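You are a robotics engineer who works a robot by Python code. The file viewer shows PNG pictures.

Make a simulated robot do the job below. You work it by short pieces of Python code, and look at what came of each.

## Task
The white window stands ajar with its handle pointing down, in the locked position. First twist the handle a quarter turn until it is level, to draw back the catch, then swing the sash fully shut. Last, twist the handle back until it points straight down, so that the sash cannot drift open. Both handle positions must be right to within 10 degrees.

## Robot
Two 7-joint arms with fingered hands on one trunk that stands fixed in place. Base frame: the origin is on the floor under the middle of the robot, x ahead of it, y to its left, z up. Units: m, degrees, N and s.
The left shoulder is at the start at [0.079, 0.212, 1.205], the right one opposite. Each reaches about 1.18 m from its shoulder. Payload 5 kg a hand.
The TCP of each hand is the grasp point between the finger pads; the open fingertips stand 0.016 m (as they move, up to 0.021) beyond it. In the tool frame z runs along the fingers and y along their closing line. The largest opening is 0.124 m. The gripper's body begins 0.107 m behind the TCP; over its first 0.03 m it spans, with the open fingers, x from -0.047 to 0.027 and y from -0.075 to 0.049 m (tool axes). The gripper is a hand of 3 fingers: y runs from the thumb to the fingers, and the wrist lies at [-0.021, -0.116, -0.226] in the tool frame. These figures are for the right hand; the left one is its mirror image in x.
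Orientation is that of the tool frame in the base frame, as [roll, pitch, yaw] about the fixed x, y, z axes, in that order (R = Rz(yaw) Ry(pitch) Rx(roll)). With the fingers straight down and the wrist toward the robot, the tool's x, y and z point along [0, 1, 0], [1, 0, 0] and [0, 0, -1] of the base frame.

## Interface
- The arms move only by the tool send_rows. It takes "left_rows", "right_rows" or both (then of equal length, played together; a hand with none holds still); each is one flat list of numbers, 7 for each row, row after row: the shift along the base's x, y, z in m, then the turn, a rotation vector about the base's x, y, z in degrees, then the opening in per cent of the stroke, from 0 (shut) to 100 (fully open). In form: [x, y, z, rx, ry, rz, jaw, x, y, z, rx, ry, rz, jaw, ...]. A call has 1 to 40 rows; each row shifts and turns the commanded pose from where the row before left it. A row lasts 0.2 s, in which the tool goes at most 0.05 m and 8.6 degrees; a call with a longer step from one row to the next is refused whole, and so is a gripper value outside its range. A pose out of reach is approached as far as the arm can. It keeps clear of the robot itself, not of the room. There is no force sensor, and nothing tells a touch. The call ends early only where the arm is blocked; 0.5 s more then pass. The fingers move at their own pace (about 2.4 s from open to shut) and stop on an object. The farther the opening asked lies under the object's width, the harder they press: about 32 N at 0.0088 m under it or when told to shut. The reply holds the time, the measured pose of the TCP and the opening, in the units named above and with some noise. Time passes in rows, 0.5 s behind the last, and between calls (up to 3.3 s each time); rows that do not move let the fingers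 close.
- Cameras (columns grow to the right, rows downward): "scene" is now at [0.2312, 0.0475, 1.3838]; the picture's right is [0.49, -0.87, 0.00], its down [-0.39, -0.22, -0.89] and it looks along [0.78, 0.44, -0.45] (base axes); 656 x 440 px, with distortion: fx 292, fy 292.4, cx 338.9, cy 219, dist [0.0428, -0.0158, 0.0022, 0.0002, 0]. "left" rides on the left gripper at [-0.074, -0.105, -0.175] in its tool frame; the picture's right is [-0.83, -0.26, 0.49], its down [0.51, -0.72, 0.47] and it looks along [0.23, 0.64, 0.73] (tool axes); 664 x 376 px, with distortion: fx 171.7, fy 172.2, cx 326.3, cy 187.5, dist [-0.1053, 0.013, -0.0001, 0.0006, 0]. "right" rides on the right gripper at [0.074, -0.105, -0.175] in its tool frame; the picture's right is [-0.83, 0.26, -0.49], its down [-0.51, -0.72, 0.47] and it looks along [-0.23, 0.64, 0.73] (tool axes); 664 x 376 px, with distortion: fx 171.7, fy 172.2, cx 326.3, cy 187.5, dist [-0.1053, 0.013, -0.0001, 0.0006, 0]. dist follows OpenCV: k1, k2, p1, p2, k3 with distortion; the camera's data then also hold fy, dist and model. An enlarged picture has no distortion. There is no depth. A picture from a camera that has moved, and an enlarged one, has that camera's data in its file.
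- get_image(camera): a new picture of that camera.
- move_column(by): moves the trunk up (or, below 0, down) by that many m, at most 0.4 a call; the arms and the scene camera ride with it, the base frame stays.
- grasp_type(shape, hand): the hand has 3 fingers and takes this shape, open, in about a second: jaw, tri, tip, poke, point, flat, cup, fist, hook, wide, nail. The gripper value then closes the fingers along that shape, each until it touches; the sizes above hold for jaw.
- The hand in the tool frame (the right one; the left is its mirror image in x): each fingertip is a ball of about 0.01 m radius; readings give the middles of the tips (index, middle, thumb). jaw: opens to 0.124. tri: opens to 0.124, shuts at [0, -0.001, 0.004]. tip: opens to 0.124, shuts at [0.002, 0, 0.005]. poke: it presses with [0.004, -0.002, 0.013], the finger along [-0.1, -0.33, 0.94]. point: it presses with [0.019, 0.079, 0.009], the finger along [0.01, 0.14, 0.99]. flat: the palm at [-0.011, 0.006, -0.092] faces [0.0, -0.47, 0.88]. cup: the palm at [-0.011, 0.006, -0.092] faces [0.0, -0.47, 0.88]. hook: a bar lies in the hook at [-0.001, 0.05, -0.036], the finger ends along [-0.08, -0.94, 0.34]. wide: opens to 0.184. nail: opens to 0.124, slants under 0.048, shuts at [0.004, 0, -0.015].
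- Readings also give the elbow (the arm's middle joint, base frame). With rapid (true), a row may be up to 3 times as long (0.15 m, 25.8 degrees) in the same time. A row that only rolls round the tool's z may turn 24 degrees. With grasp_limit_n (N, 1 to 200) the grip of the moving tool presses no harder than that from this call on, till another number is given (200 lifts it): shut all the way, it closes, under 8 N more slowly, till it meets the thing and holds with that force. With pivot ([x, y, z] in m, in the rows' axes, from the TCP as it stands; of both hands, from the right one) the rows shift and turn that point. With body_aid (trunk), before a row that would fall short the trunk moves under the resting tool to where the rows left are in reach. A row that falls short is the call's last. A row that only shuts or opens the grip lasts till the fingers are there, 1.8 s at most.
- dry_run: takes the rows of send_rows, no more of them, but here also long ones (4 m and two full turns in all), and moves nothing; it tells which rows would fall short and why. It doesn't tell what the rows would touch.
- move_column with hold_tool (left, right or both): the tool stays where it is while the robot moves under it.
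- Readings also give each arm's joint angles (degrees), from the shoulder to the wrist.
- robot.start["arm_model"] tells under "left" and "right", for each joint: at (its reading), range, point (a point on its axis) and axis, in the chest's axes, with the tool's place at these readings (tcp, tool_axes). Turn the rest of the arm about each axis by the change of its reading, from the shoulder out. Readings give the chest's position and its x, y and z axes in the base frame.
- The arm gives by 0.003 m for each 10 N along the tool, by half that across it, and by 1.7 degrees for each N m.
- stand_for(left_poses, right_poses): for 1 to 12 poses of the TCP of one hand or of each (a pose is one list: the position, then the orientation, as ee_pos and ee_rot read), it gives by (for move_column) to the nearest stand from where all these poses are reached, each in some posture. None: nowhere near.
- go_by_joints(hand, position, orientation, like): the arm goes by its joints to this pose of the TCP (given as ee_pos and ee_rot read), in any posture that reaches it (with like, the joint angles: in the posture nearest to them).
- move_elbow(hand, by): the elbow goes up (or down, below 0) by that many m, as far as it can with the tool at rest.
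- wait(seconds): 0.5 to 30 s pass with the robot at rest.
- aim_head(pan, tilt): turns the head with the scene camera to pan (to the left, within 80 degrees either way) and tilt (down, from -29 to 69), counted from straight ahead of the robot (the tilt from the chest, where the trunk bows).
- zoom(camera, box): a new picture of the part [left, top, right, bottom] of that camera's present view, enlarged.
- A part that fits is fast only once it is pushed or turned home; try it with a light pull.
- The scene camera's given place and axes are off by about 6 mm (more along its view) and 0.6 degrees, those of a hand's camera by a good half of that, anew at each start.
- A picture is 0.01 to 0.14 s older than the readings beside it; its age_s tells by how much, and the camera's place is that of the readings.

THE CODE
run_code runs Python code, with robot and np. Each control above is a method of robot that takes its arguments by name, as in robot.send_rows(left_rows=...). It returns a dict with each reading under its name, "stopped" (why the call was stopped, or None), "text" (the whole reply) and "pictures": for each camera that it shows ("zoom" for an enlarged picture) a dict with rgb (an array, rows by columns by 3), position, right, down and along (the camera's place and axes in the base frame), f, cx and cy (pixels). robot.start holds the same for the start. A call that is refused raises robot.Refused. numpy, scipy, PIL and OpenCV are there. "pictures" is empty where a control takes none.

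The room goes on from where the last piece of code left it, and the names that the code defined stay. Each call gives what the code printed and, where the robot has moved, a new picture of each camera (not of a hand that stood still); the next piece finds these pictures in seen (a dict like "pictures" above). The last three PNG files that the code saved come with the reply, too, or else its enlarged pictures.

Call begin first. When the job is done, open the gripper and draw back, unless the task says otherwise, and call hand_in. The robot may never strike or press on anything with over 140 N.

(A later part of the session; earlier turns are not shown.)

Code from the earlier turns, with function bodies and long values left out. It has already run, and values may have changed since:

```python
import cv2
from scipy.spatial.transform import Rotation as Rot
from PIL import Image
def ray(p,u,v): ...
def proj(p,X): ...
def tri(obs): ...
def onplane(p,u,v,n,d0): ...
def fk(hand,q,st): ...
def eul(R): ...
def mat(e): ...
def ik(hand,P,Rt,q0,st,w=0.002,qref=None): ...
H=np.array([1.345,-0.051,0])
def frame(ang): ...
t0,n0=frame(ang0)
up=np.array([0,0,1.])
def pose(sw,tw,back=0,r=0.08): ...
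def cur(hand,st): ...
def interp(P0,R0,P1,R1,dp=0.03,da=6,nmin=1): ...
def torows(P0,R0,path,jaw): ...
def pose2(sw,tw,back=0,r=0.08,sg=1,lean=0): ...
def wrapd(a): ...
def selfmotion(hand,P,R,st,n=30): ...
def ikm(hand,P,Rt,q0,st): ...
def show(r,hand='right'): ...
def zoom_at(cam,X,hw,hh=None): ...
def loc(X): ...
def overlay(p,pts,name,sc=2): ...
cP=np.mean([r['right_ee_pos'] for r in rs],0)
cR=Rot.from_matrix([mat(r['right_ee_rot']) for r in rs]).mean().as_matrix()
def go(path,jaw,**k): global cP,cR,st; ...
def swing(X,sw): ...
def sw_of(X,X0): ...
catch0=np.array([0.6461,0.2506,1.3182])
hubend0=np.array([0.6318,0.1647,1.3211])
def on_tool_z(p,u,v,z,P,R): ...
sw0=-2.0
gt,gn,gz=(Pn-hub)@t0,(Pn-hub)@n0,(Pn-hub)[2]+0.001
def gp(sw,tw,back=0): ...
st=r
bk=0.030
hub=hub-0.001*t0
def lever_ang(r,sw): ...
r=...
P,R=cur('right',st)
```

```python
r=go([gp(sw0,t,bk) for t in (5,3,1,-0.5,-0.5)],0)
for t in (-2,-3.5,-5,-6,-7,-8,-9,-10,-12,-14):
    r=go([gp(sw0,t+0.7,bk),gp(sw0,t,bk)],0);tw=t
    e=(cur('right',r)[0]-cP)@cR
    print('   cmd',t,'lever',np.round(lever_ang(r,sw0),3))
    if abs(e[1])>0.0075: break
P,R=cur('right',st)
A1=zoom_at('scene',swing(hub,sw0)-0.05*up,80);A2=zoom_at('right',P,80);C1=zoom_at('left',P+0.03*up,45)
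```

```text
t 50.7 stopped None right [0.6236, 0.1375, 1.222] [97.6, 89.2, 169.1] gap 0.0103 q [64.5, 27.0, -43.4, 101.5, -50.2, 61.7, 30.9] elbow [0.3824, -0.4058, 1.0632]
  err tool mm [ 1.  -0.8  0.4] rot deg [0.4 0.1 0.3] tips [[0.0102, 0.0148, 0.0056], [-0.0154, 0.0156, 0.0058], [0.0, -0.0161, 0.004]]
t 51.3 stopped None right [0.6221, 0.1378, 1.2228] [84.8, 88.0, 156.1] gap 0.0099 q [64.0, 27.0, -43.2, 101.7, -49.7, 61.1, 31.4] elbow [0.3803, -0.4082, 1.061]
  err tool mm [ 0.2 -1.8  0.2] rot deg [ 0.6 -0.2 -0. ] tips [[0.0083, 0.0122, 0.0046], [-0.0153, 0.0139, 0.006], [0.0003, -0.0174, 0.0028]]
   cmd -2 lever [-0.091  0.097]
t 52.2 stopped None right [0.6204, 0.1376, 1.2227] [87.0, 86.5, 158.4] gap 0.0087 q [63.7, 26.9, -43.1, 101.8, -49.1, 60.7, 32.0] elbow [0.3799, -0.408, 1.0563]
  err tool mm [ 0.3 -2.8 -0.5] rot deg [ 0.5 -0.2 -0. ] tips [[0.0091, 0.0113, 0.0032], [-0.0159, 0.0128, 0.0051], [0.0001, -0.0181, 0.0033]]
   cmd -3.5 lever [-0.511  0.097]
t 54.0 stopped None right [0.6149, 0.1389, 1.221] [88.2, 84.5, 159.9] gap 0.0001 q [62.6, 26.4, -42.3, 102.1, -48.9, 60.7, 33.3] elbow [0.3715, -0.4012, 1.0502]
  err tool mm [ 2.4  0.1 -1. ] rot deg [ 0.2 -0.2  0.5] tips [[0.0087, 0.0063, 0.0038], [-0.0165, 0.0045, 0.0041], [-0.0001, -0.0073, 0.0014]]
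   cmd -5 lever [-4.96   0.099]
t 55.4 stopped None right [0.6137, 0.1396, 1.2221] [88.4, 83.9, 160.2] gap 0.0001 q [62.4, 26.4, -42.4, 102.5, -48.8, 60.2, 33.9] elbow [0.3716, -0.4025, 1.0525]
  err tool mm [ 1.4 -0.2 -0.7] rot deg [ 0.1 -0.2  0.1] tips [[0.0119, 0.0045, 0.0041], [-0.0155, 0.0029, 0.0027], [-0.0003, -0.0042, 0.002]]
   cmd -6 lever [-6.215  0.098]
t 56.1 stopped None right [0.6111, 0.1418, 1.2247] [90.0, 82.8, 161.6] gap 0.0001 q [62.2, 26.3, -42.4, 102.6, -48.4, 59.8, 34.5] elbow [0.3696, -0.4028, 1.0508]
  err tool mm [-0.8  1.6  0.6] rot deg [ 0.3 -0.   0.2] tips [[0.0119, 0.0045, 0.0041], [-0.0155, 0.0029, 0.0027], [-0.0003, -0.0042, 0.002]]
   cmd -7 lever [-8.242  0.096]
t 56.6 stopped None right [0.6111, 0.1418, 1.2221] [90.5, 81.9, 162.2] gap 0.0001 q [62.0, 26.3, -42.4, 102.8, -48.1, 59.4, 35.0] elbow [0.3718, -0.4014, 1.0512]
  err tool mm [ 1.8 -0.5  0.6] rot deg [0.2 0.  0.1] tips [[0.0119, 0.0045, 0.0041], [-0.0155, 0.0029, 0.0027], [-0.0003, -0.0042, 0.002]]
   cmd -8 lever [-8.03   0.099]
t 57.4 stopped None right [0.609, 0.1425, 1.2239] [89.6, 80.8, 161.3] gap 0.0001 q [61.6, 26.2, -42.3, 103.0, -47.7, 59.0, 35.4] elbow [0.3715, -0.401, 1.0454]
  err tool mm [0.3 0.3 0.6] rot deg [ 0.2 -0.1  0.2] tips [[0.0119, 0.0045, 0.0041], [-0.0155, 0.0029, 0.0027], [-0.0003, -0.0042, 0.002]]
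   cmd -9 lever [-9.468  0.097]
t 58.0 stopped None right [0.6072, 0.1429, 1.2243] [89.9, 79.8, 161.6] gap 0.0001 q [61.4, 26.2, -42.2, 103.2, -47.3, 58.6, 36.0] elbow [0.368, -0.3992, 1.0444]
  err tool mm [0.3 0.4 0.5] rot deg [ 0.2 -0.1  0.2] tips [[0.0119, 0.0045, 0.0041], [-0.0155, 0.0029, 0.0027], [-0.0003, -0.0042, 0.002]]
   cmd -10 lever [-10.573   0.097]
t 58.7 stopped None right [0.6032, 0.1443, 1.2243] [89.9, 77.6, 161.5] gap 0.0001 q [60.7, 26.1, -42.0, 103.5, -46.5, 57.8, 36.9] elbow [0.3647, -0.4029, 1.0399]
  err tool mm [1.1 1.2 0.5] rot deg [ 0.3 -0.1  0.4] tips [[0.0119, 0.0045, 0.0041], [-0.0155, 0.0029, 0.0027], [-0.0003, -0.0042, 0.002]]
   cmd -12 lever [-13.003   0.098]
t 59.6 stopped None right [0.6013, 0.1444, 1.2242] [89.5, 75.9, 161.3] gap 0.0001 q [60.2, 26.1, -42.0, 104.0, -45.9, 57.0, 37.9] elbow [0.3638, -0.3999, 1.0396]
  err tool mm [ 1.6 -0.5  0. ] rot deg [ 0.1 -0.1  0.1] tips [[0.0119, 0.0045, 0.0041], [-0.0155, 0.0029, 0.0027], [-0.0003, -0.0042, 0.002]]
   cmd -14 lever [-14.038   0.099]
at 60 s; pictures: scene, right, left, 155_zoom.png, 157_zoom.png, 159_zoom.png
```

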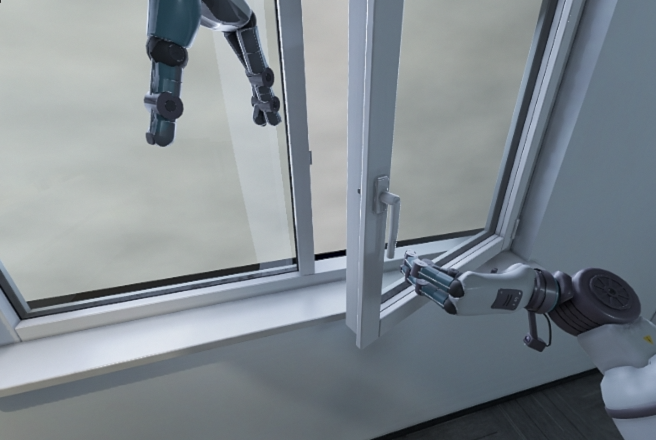

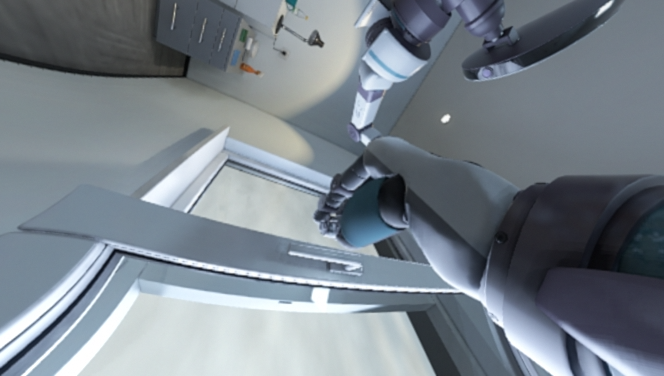

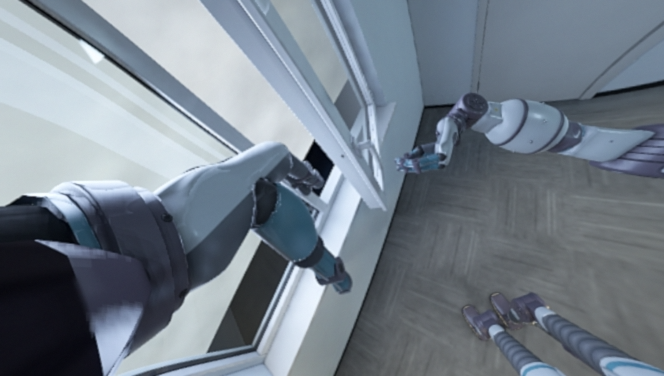

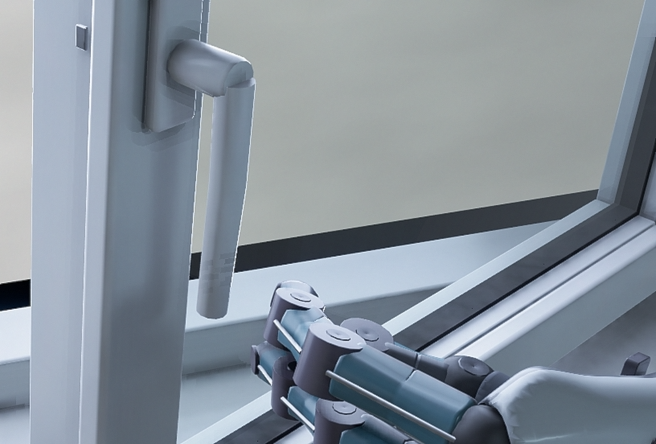

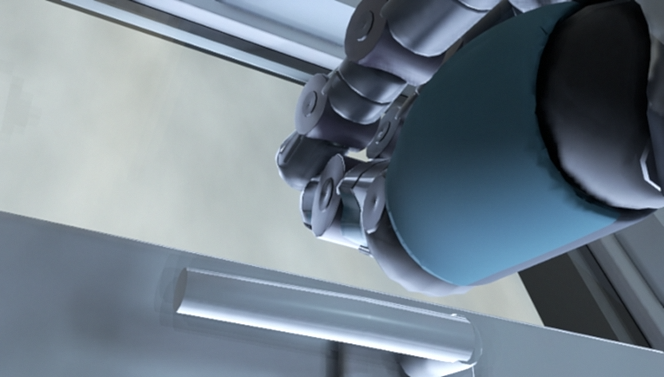

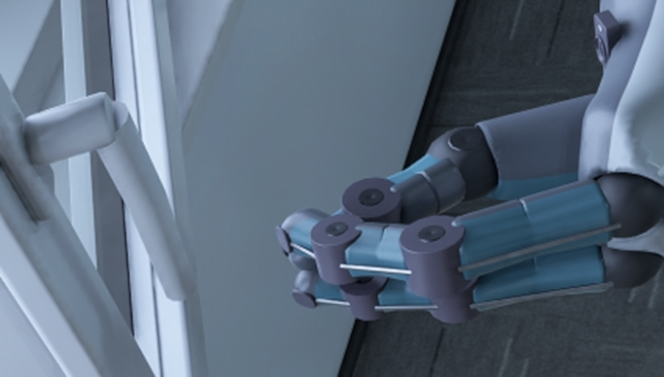

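```python
r=go(interp(cP,cR,*gp(sw0,0,0.10),dp=0.02),30)
r=robot.grasp_type(shape='hook',hand='right');print(r['text']);st=r
ims=[]
for j in (100,60,30,0):
    r=go([(cP,cR)]*2,j,grasp_limit_n=200)
    P,R=cur('right',st)
    z=zoom_at('left',P+R@np.array([0,0.02,-0.06]),50)
    pts=[P+R@np.array([0,y,zz]) for y in np.arange(-0.04,0.101,0.02) for zz in np.arange(-0.10,0.001,0.02)]
    ims.append((z,P,R,np.array(r['right_fingertips'])))
def grid(p,P,R,x=0,sc=1,ys=(-0.06,0.10),zs=(-0.12,0.0)):
    im=cv2.resize(p['rgb'],None,fx=sc,fy=sc,interpolation=cv2.INTER_CUBIC).copy()
    for y in np.arange(ys[0],ys[1]+1e-3,0.02):
        for zz in np.arange(zs[0],zs[1]+1e-3,0.02):
            u,v=proj(p,P+R@np.array([x,y,zz]))[0]
            c=(0,255,0) if abs(y)<1e-4 or abs(zz)<1e-4 else (255,0,0)
            cv2.circle(im,(int(u*sc),int(v*sc)),2,c,-1)
    return im
g=[grid(z,P,R,-0.016) for z,P,R,_ in ims]
Image.fromarray(np.vstack([np.hstack(g[:2]),np.hstack(g[2:])])).save('hook.png')
```

```text
t 61.0 stopped None right [0.5991, 0.0707, 1.2217] [87.4, 89.4, 159.2] gap 0.0362 q [60.3, 33.3, -38.7, 106.4, -47.1, 64.5, 30.4] elbow [0.347, -0.456, 1.0594]
  err tool mm [ 1.3  2.6 -0.7] rot deg [ 0.1 -0.   0.6] tips [[0.0076, 0.028, 0.0057], [-0.0159, 0.0276, 0.0047], [0.0004, -0.0303, 0.0038]]
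time: 62.6
left_ee_pos: [0.4028, 0.3235, 1.475]
left_ee_rot: [180.0, -0.1, 90.0]
left_finger_gap: 0.1238
left_shape: jaw
left_fingertips: [[-0.0093, 0.0706, 0.0042], [0.0161, 0.0726, 0.0049], [0.0004, -0.072, 0.0019]]
left_joint angles: [37.0, 115.3, 25.4, 129.1, 113.5, -80.5, 46.3]
left_elbow: [-0.0079, 0.6366, 1.5554]
right_ee_pos: [0.5991, 0.0708, 1.2218]
right_ee_rot: [86.5, 89.5, 158.3]
right_finger_gap: 0.04
right_shape: hook
right_fingertips: [[0.0118, 0.0421, -0.0204], [-0.0155, 0.0484, -0.0113], [0.0623, 0.0596, -0.0521]]
right_joint angles: [60.3, 33.3, -38.7, 106.3, -47.1, 64.5, 30.5]
right_elbow: [0.347, -0.456, 1.0594]
trunk travel left (down, up): [-0.52, 0.043]
chest position: [0.0198, 0.0004, 1.3412]
chest axes: [[0.9602, 0.0, -0.2792], [0.0, 1.0, 0.0001], [0.2792, -0.0001, 0.9602]]
head pan, tilt: [29.3, 26.6]
t 63.1 stopped None right [0.599, 0.0709, 1.2217] [86.5, 89.5, 158.3] gap 0.0397 q [60.3, 33.3, -38.7, 106.3, -47.1, 64.5, 30.5] elbow [0.347, -0.456, 1.0594]
  err tool mm [ 1.3  2.7 -0.5] rot deg [ 0.1 -0.   0.5] tips [[0.0118, 0.0421, -0.0204], [-0.0151, 0.0458, -0.0118], [0.0615, 0.0594, -0.052]]
t 64.5 stopped None right [0.5991, 0.0709, 1.2217] [86.5, 89.5, 158.3] gap 0.0235 q [60.4, 33.3, -38.7, 106.3, -47.1, 64.5, 30.5] elbow [0.347, -0.456, 1.0594]
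  err tool mm [ 1.3  2.6 -0.5] rot deg [ 0.1 -0.   0.5] tips [[0.0104, 0.0189, -0.0352], [-0.0156, 0.0197, -0.0292], [0.0613, 0.0596, -0.0507]]
t 65.5 stopped None right [0.5991, 0.0709, 1.2217] [86.5, 89.5, 158.3] gap 0.0122 q [60.4, 33.3, -38.7, 106.3, -47.1, 64.5, 30.5] elbow [0.347, -0.456, 1.0594]
  err tool mm [ 1.3  2.6 -0.5] rot deg [ 0.1 -0.   0.5] tips [[0.0119, 0.0102, -0.049], [-0.0142, 0.0109, -0.0452], [0.0625, 0.0589, -0.0521]]
t 66.9 stopped None right [0.5991, 0.0709, 1.2217] [86.5, 89.5, 158.3] gap 0.0003 q [60.3, 33.3, -38.7, 106.3, -47.1, 64.5, 30.5] elbow [0.347, -0.456, 1.0594]
  err tool mm [ 1.3  2.6 -0.5] rot deg [ 0.1 -0.   0.5] tips [[0.0116, 0.0031, -0.0674], [-0.0139, 0.0032, -0.065], [0.0528, 0.0645, -0.0532]]
at 67 s; pictures: scene, right, hook.png
```

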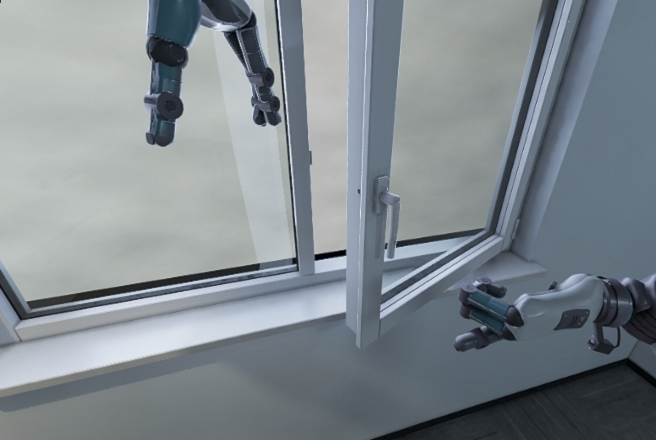

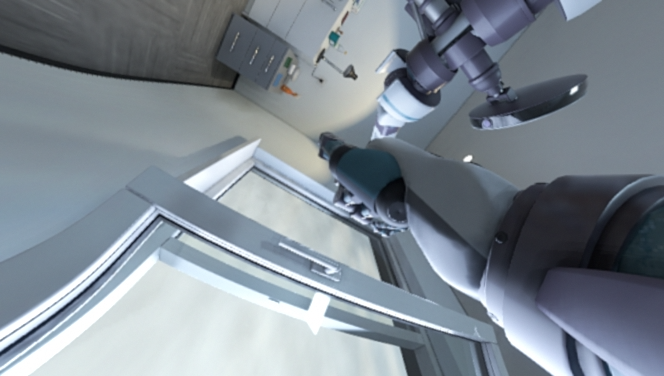

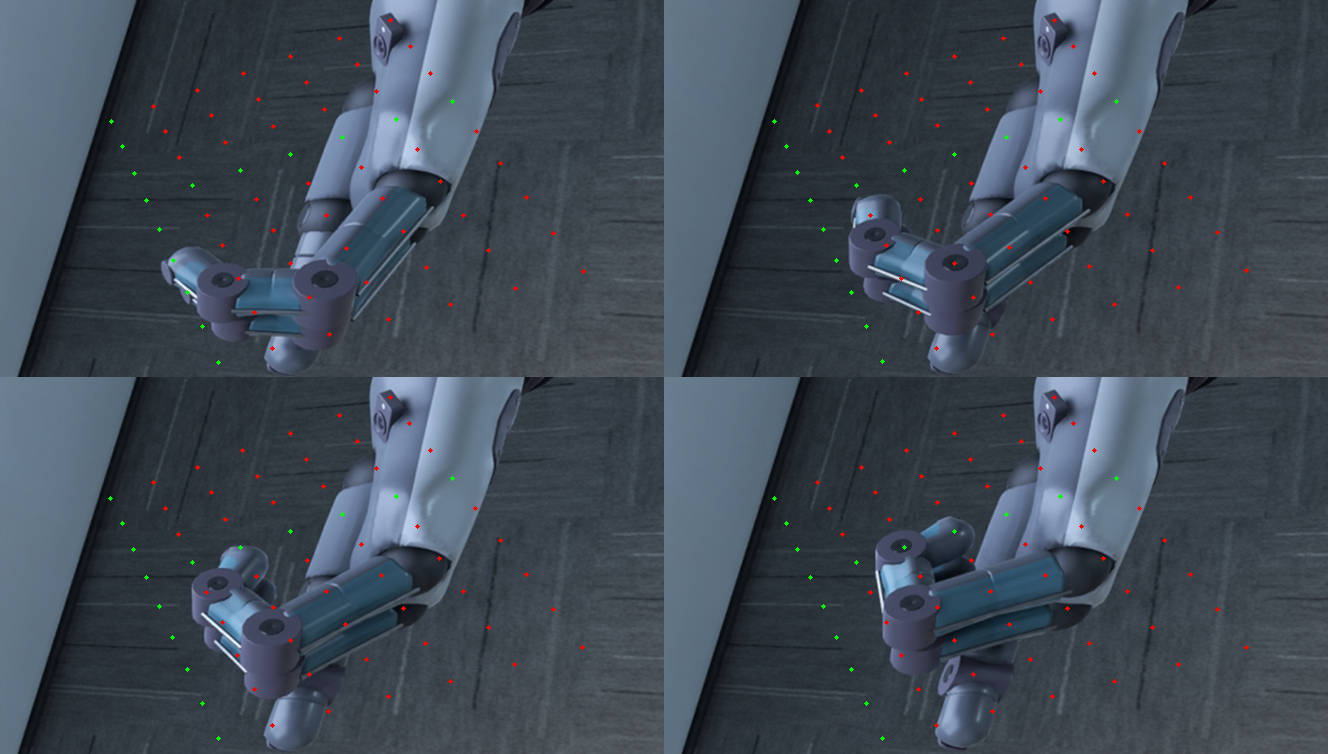

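```python
def on_tool_x(p,u,v,x,P,R):
    X=onplane(p,u,v,R[:,0],R[:,0]@P+x);return (X-P)@R
px=[dict(pip=(324,279),dip=(222,280),tip=(188,272),mcp=(412,200)),dict(pip=(291,263),dip=(211,234),tip=(212,218),mcp=(412,200)),dict(pip=(271,250),dip=(217,206),tip=(243,193),mcp=(412,200)),dict(pip=(247,226),dip=(237,169),tip=(284,163),mcp=(412,200))]
FG=[]
for (z,P,R,tp),d in zip(ims,px):
    o={k:on_tool_x(z,*v,-0.028 if k in('pip','dip') else -0.016,P,R)[1:] for k,v in d.items()}
    b=tp[1,1:]-o['tip'];print('bias',b)
    FG.append({k:v+np.array([0,-0.005]) for k,v in o.items()});FG[-1]['tip']=tp[1,1:]
    print(FG[-1])
sc_=4000
im=np.full((700,900,3),255,np.uint8)
def pp(v): return (int(300+v[0]*sc_),int(100-v[1]*sc_))
for f,c in zip(FG,[(200,200,200),(150,200,150),(100,100,255),(255,80,80)]):
    ch=[f['mcp'],f['pip'],f['dip'],f['tip']]
    m=np.zeros(im.shape[:2],np.uint8)
    for a,b in zip(ch,ch[1:]): cv2.line(m,pp(a),pp(b),255,int(0.02*sc_))
    cs,_=cv2.findContours(m,cv2.RETR_LIST,cv2.CHAIN_APPROX_NONE);cv2.drawContours(im,cs,-1,c,2)
for y in np.arange(-0.06,0.13,0.02):
    for zz in np.arange(-0.14,0.021,0.02): cv2.circle(im,pp((y,zz)),4 if abs(y)<1e-4 or abs(zz)<1e-4 else 2,(0,0,0),-1)
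cv2.circle(im,pp((0.05,-0.036)),32,(0,0,0),1)
Image.fromarray(im).save('fg.png')
A1=zoom_at('scene',swing(hub,2)-0.05*up,80);C1=zoom_at('left',swing(hub,2)-0.04*up,50)
Image.fromarray(A1['rgb']).save('a1.png');Image.fromarray(C1['rgb']).save('c1.png')
```

```text
bias [-0.0031 -0.0083]
{'pip': array([ 0.0805, -0.0491]), 'dip': array([ 0.0668, -0.0166]), 'tip': array([ 0.0458, -0.0118]), 'mcp': array([ 0.0452, -0.0935])}
bias [-0.0029 -0.0079]
{'pip': array([ 0.0682, -0.0417]), 'dip': array([ 0.0407, -0.0204]), 'tip': array([ 0.0197, -0.0292]), 'mcp': array([ 0.0453, -0.0935])}
bias [-0.0029 -0.0086]
{'pip': array([ 0.0587, -0.0376]), 'dip': array([ 0.0262, -0.0272]), 'tip': array([ 0.0109, -0.0452]), 'mcp': array([ 0.0453, -0.0935])}
bias [-0.0008 -0.0088]
{'pip': array([ 0.0423, -0.0339]), 'dip': array([ 0.0087, -0.0406]), 'tip': array([ 0.0032, -0.065 ]), 'mcp': array([ 0.0453, -0.0935])}
at 67 s; pictures: fg.png, a1.png, c1.png
```

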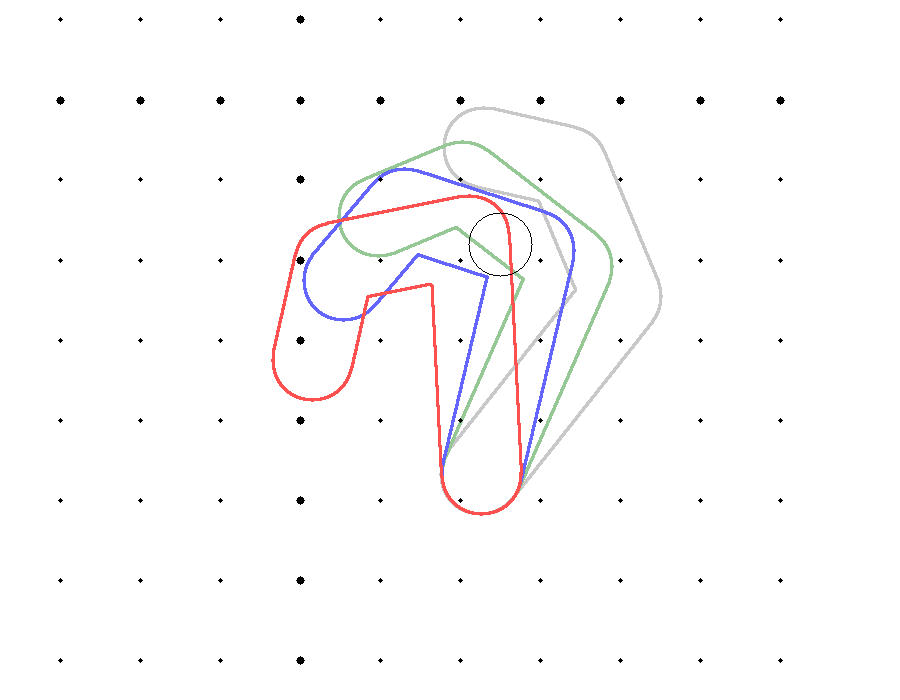

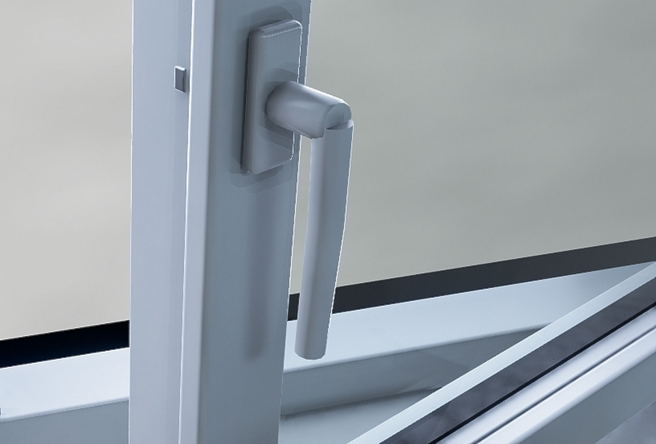

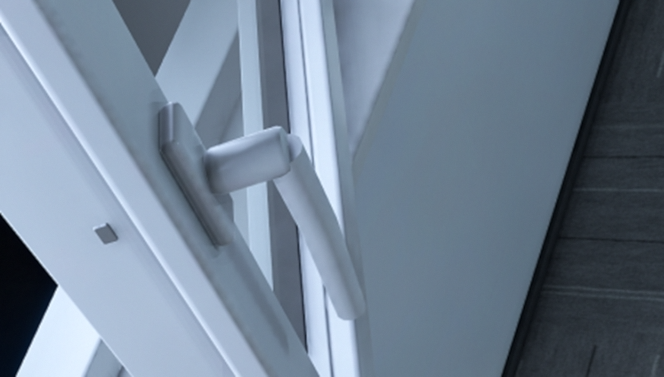

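```python
X,e=tri([(A1,180,79),(C1,105,233)]);print('catch',X,e,sw_of(X,catch0))
X,e=tri([(A1,339,116),(C1,287,146)]);print('hubend',X,e,sw_of(X,hubend0))
X,e=tri([(A1,310,353),(C1,350,311)]);print('tip',X,e,sw_of(X,np.array([0.6338,0.1683,1.1998])))
print(hub,gn,bk,'lever centre n rel hub',gn-bk+0.005)
```

```text
catch [0.6577 0.2792 1.3182] [0.0003 0.0003] (np.float64(2.3190726542013067), np.float64(0.0013439229381038142), np.float64(-2.173020262397074e-06))
hubend [0.6402 0.1954 1.3216] [0.002 0.002] (np.float64(2.446985147846533), np.float64(0.0015007315568561497), np.float64(0.00047452556916804944))
tip [0.6478 0.2003 1.1922] [0.0013 0.0013] (np.float64(2.680558383216748), np.float64(-0.0031247368318541024), np.float64(-0.007640787327524379))
[0.6328 0.1683 1.32  ] 0.023440143202334784 0.03 lever centre n rel hub -0.0015598567976652144
at 67 s; pictures: none, as the robot has not moved
```

```python
sw0=2.4;rr=0.088
hub=hub-0.0005*t0-0.0005*n0
def hp(sw,tw,ly,lz,r=None):
    r=rr if r is None else r
    Rz=Rot.from_euler('z',-sw,degrees=True).as_matrix()
    Rt=Rot.from_rotvec(-n0*np.radians(tw)).as_matrix()
    R=Rt@np.stack([-up,-t0,n0],1)
    P=hub+Rt@(-up*r)-R@np.array([0,ly,lz])
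    return H+Rz@(P-H),Rz@R
# re-sync the commanded pose with the free hand's readings
rs=[robot.wait(seconds=0.5) for i in range(2)]
dP=np.mean([np.array(x['right_ee_pos'])-cP for x in rs],0);print('offset',dP@cR)
r=go(interp(cP,cR,*hp(sw0,0,0.012,0.04),dp=0.02),100)
r=go(interp(cP,cR,*hp(sw0,0,0.012,-0.036),dp=0.01)+[hp(sw0,0,0.012,-0.036)],100)
L=swing(hub,sw0)-0.07*up
A1=zoom_at('scene',L,70);A2=zoom_at('right',L,90);C1=zoom_at('left',L,45)
```

```text
offset [ 0.0013  0.0026 -0.0005]
t 69.5 stopped None right [0.6373, 0.157, 1.2315] [122.8, 89.7, -169.8] gap 0.0401 q [65.6, 25.8, -44.3, 102.1, -54.4, 56.7, 33.8] elbow [0.39, -0.397, 1.0682]
  err tool mm [0.5 0.7 0.6] rot deg [0.1 0.2 0.3] tips [[0.0113, 0.0426, -0.0195], [-0.0141, 0.0458, -0.0123], [0.0624, 0.0589, -0.0514]]
t 71.4 stopped None right [0.6653, 0.2261, 1.2304] [122.8, 89.7, -169.8] gap 0.0401 q [69.2, 18.3, -47.6, 94.3, -56.7, 55.4, 32.7] elbow [0.423, -0.3363, 1.0776]
  err tool mm [ 1.6  1.3 -0.8] rot deg [0.1 0.2 0.3] tips [[0.0113, 0.0426, -0.0195], [-0.0141, 0.0458, -0.0123], [0.0624, 0.0589, -0.0514]]
at 71 s; pictures: scene, right, 185_zoom.png, 187_zoom.png, 189_zoom.png
```

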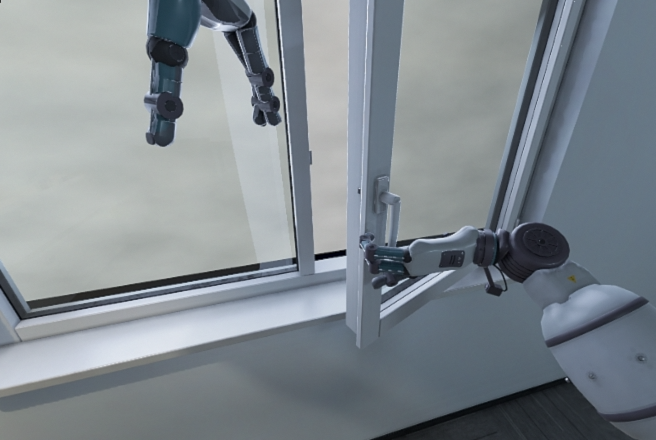

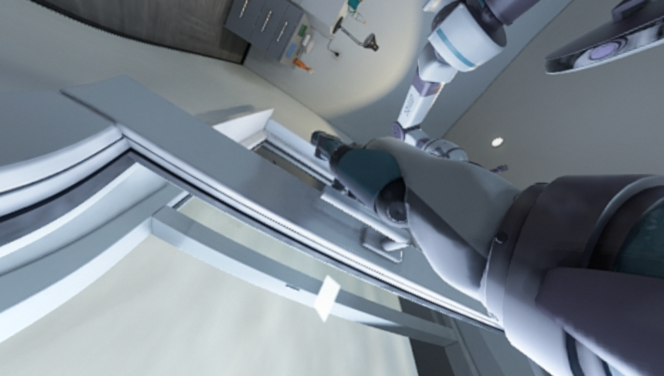

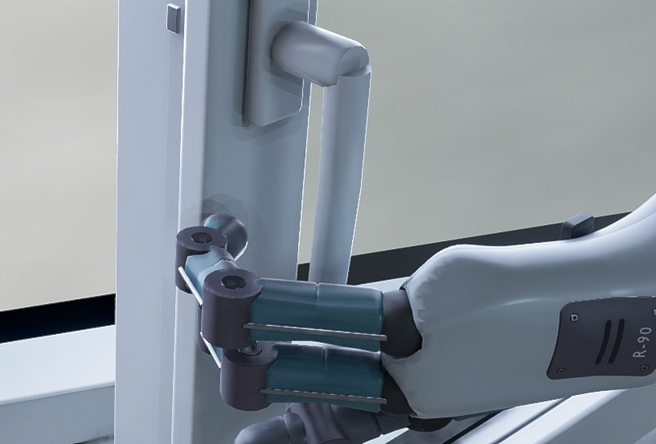

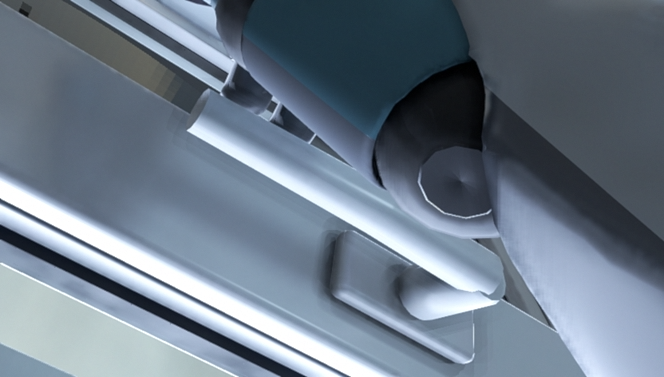

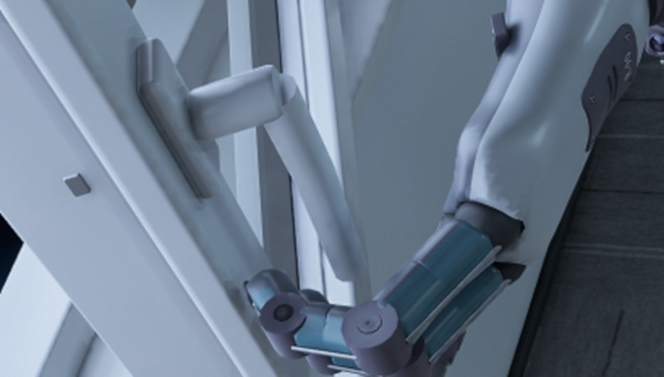

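```python
r=go(interp(cP,cR,*hp(sw0,0,0.042,-0.038),dp=0.006),100)
L=swing(hub,sw0)-0.07*up
pics=[zoom_at('left',L-0.02*up,45)['rgb']]
for j,ly,lz in ((80,0.042,-0.042),(60,0.040,-0.046),(45,0.037,-0.049),(30,0.033,-0.052),(15,0.029,-0.054)):
    r=go(interp(cP,cR,*hp(sw0,0,ly,lz),nmin=2),j,grasp_limit_n=12)
    if j in (60,30,15): pics.append(zoom_at('left',L-0.02*up,45)['rgb'])
Image.fromarray(np.vstack([np.hstack(pics[:2]),np.hstack(pics[2:])])).save('hook.png')
A1=zoom_at('scene',L,70);A2=zoom_at('right',L,90)
Image.fromarray(A1['rgb']).save('a1.png');Image.fromarray(A2['rgb']).save('a2.png')
```

```text
t 73.0 stopped None right [0.6938, 0.2167, 1.2312] [122.8, 89.7, -169.7] gap 0.0401 q [70.4, 17.5, -46.6, 89.7, -55.1, 58.4, 30.3] elbow [0.43, -0.3319, 1.0858]
  err tool mm [ 0.8  1.4 -0.6] rot deg [-0.   0.2  0.3] tips [[0.0113, 0.0426, -0.0195], [-0.0141, 0.0458, -0.0123], [0.0624, 0.0589, -0.0514]]
t 73.9 stopped None right [0.696, 0.2199, 1.2309] [122.8, 89.7, -169.9] gap 0.032 q [70.6, 17.1, -46.8, 89.2, -55.3, 58.2, 30.3] elbow [0.4306, -0.3261, 1.0839]
  err tool mm [ 1.1  0.6 -0.8] rot deg [0.2 0.2 0.3] tips [[0.0119, 0.0286, -0.0259], [-0.0147, 0.0316, -0.0199], [0.0609, 0.059, -0.0513]]
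t 74.9 stopped None right [0.6952, 0.2259, 1.2324] [122.8, 89.7, -169.9] gap 0.0248 q [70.9, 16.6, -47.0, 89.0, -55.5, 58.0, 30.4] elbow [0.4309, -0.3256, 1.0872]
  err tool mm [-0.4  1.6  0.5] rot deg [0.2 0.2 0.3] tips [[0.011, 0.021, -0.0318], [-0.0141, 0.0205, -0.0285], [0.0546, 0.063, -0.0515]]
t 75.7 stopped None right [0.694, 0.2284, 1.2298] [122.8, 89.7, -169.9] gap 0.0202 q [70.8, 16.4, -47.3, 89.1, -55.7, 57.6, 30.5] elbow [0.4297, -0.3229, 1.0847]
  err tool mm [ 2.2  0.7 -0.7] rot deg [0.2 0.2 0.3] tips [[0.0114, 0.0154, -0.038], [-0.0135, 0.0139, -0.0349], [0.0502, 0.0655, -0.0532]]
t 76.6 stopped None right [0.6918, 0.2332, 1.231] [122.8, 89.7, -169.8] gap 0.0182 q [70.8, 16.3, -47.5, 89.3, -55.9, 57.3, 30.6] elbow [0.4327, -0.3182, 1.0845]
  err tool mm [ 1.   0.5 -0.1] rot deg [0.1 0.2 0.3] tips [[0.0116, 0.0128, -0.0405], [-0.0135, 0.0118, -0.038], [0.0505, 0.0642, -0.0536]]
t 77.6 stopped None right [0.6898, 0.2366, 1.2309] [122.8, 89.7, -169.8] gap 0.0135 q [70.8, 16.1, -47.7, 89.5, -56.2, 56.9, 30.8] elbow [0.4313, -0.3177, 1.0829]
  err tool mm [ 1.1 -0.3  0.3] rot deg [0.1 0.2 0.3] tips [[0.0102, 0.0109, -0.0467], [-0.0145, 0.0094, -0.0441], [0.0509, 0.0642, -0.0535]]
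at 78 s; pictures: scene, right, hook.png, a1.png, a2.png
```

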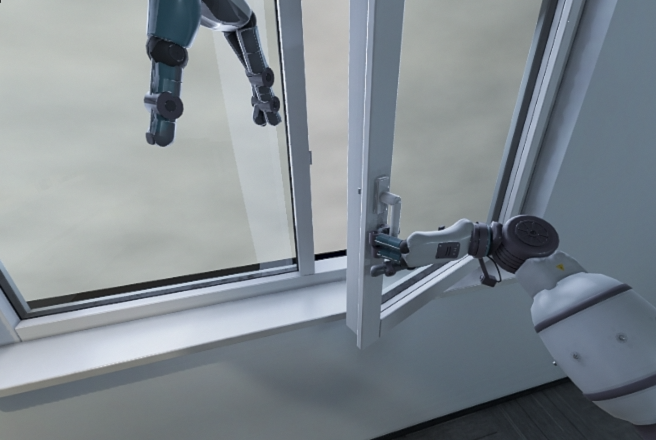

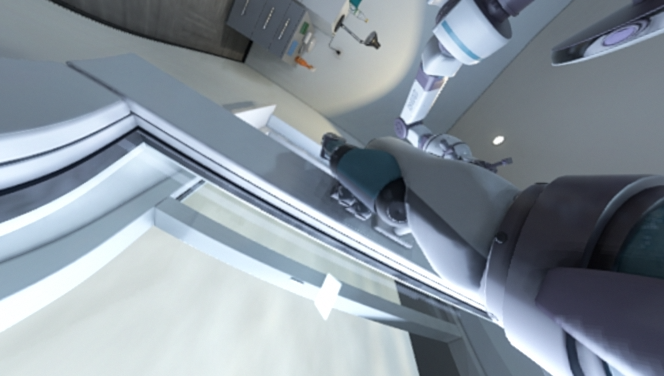

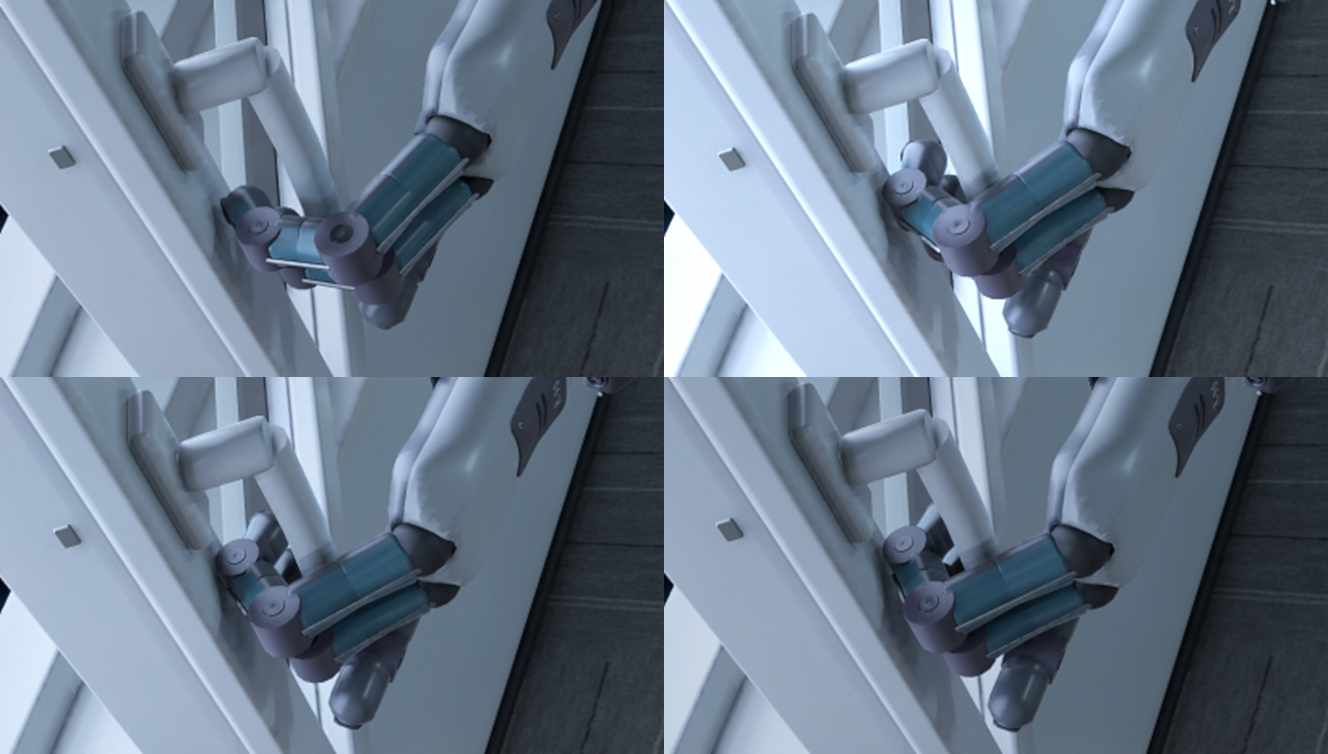

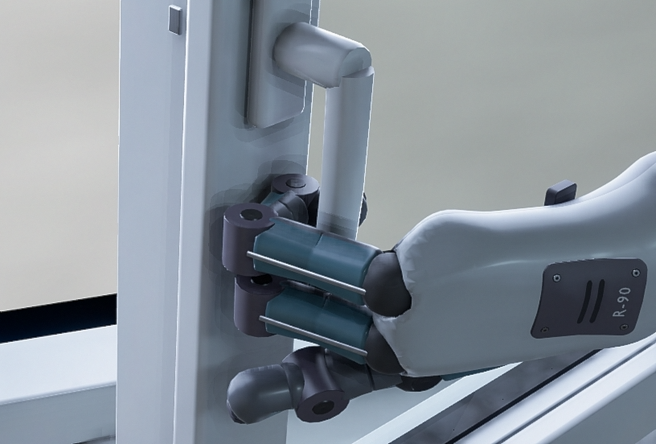

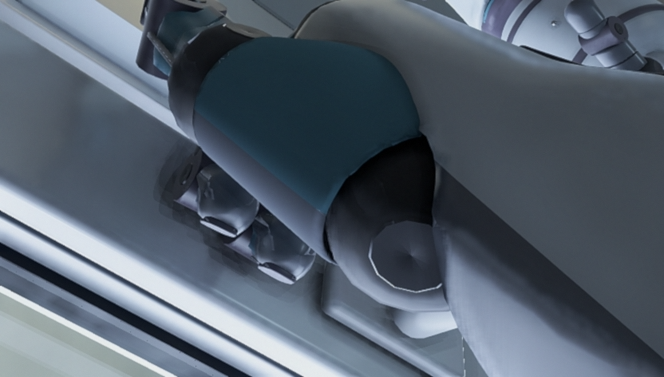

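```python
r=go(interp(cP,cR,*hp(sw0,0,0.027,-0.055),nmin=2),0,grasp_limit_n=25)
r=go([(cP,cR)]*3,0)
A1=zoom_at('scene',L,60);A2=zoom_at('right',L,70);C1=zoom_at('left',L-0.0*up,36)
```

```text
t 78.8 stopped None right [0.6855, 0.2385, 1.23] [122.8, 89.7, -169.8] gap 0.0081 q [70.7, 16.0, -47.8, 89.8, -56.3, 56.6, 31.0] elbow [0.4318, -0.3176, 1.0852]
  err tool mm [ 2.   2.4 -0.6] rot deg [0.1 0.2 0.3] tips [[0.0111, 0.0073, -0.0543], [-0.0139, 0.0049, -0.0517], [0.0509, 0.0642, -0.0535]]
t 79.7 stopped None right [0.6865, 0.24, 1.2309] [122.8, 89.7, -169.9] gap 0.0051 q [70.6, 16.1, -47.9, 90.0, -56.4, 56.4, 31.1] elbow [0.4318, -0.3176, 1.0852]
  err tool mm [1.1 2.  1.2] rot deg [0.2 0.2 0.3] tips [[0.0116, 0.0045, -0.0572], [-0.0146, 0.0038, -0.0567], [0.0509, 0.0642, -0.0535]]
at 80 s; pictures: scene, right, 213_zoom.png, 215_zoom.png, 217_zoom.png
```

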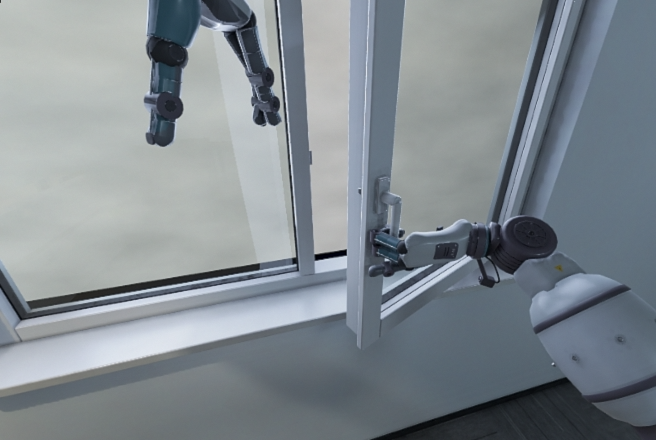

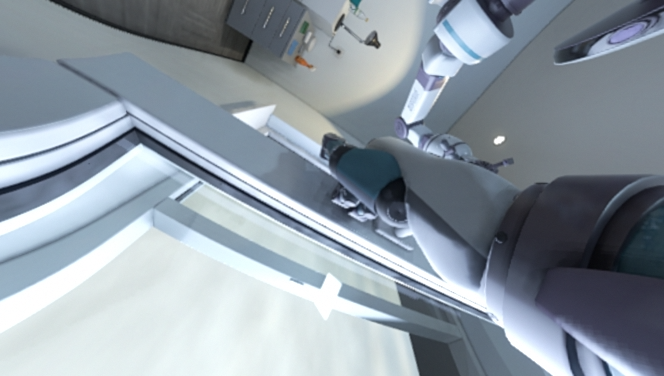

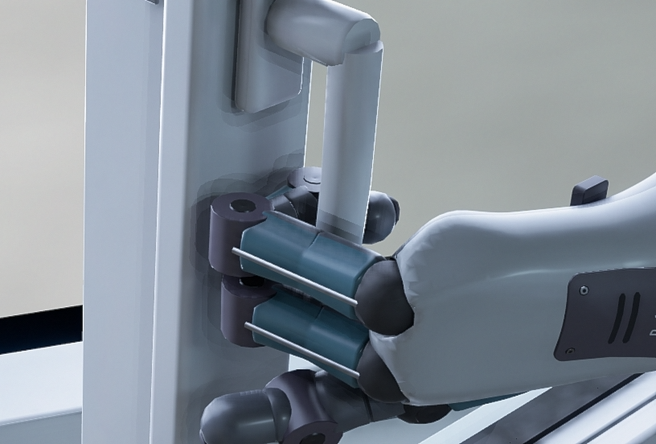

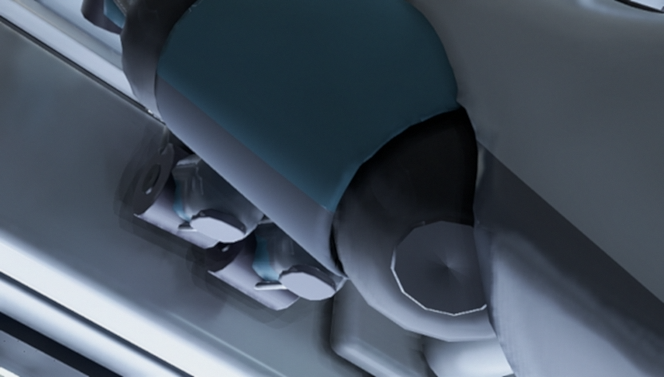

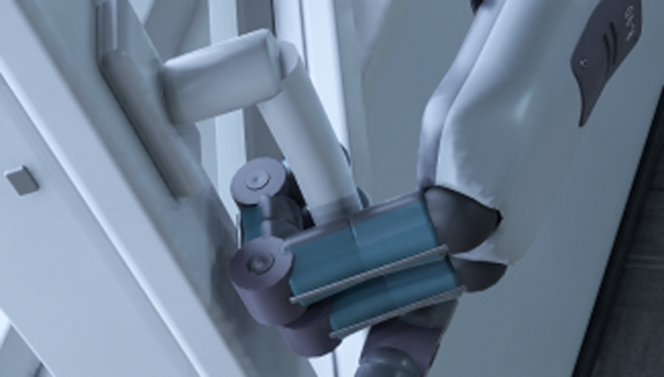

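```python
def sash_angle(ret=False):
    # from the catch, seen by the scene camera; template-free: returns picture for reading
    return zoom_at('scene',swing(catch0,sw0),40)
r=go(interp(cP,cR,*hp(sw0,0,0.024,-0.050),nmin=3),0,grasp_limit_n=32)
r=go([(cP,cR)]*4,0)
A1=zoom_at('scene',L,60);A2=zoom_at('right',L,70);C1=zoom_at('left',L-0.0*up,36)
print(proj(C1,swing(catch0,sw0)),proj(C1,swing(catch0,sw0-0.5)))
```

```text
t 81.0 stopped None right [0.6833, 0.2362, 1.2311] [119.9, 89.8, -172.8] gap 0.0012 q [70.3, 16.6, -47.7, 90.9, -56.3, 56.3, 31.2] elbow [0.4291, -0.3247, 1.0816]
  err tool mm [0.9 0.5 1.4] rot deg [0.2 0.1 0.2] tips [[0.0108, 0.0038, -0.0626], [-0.0142, 0.0038, -0.0661], [0.0617, 0.0598, -0.0516]]
t 82.3 stopped None right [0.6781, 0.2383, 1.2309] [-116.4, 90.0, -49.5] gap 0.0 q [70.2, 16.7, -48.0, 91.6, -56.9, 55.4, 31.6] elbow [0.4287, -0.3228, 1.0798]
  err tool mm [1.1 6.1 1.4] rot deg [ 0.6 -0.  -0. ] tips [[0.0114, -0.0001, -0.0688], [-0.0142, 0.0003, -0.0733], [0.0622, 0.0586, -0.0521]]
[[ 16.482  176.5367]] [[ 35.526 171.544]]
at 82 s; pictures: scene, right, 222_zoom.png, 224_zoom.png, 226_zoom.png
```

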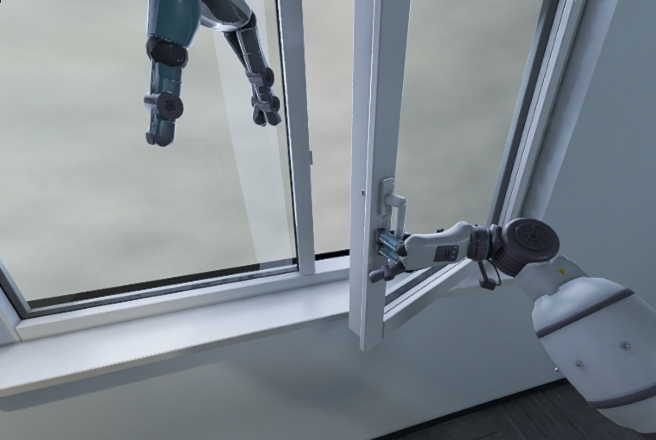

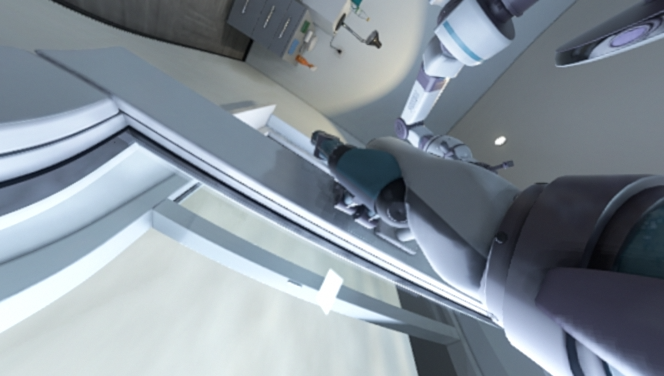

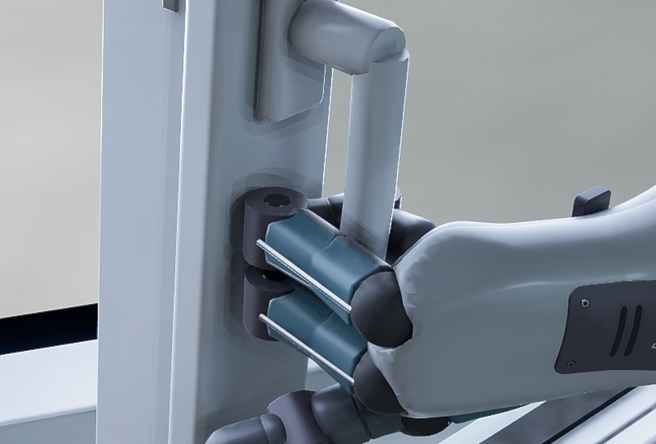

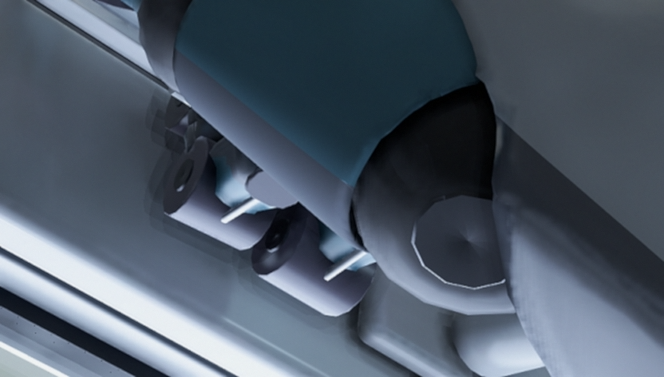

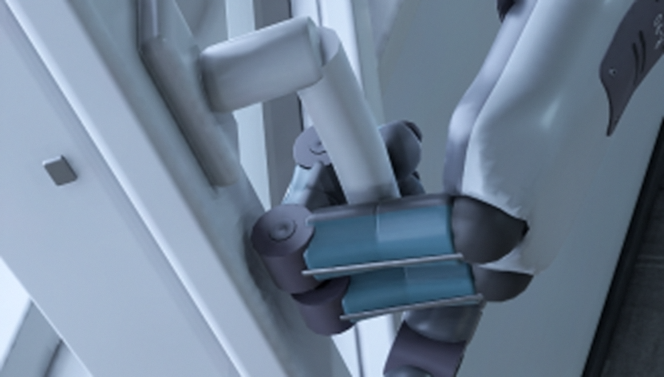

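```python
def sash_from(p,u,v,X0):
    sws=np.arange(-5,30,0.02);pp_=proj(p,np.array([swing(X0,a) for a in sws]));d=np.hypot(*(pp_-[u,v]).T);i=d.argmin();return sws[i],d[i]
print(sash_from(C1,60,170,catch0))
sw1=sash_from(C1,60,170,catch0)[0]
P,R=cur('right',st)
Lp=swing(hub-rr*up,sw1);print('lever in tool',(Lp-P)@R)
ly,lz=((Lp-P)@R)[1:]
sw0=sw1
r=go(interp(cP,cR,*hp(sw0,0,ly-0.002,lz+0.001),nmin=3)+[hp(sw0,0,ly-0.002,lz+0.001)]*2,0)
A1=zoom_at('scene',L,60);A2=zoom_at('right',L,70);C1=zoom_at('left',L-0.0*up,36)
```

```text
(np.float64(1.2999999999998657), np.float64(4.892780285054973))
lever in tool [-0.0011  0.0163 -0.0658]
t 83.9 stopped None right [0.672, 0.2401, 1.2293] [151.8, 89.5, -140.0] gap 0.0 q [70.0, 16.2, -47.8, 91.6, -56.7, 56.7, 31.9] elbow [0.4291, -0.3221, 1.0807]
  err tool mm [ 2.7  2.4 -0.1] rot deg [0.4 0.4 0.2] tips [[0.0108, -0.0033, -0.0752], [-0.0133, -0.0024, -0.0796], [0.0645, 0.059, -0.052]]
at 84 s; pictures: scene, right, 230_zoom.png, 232_zoom.png, 234_zoom.png
```

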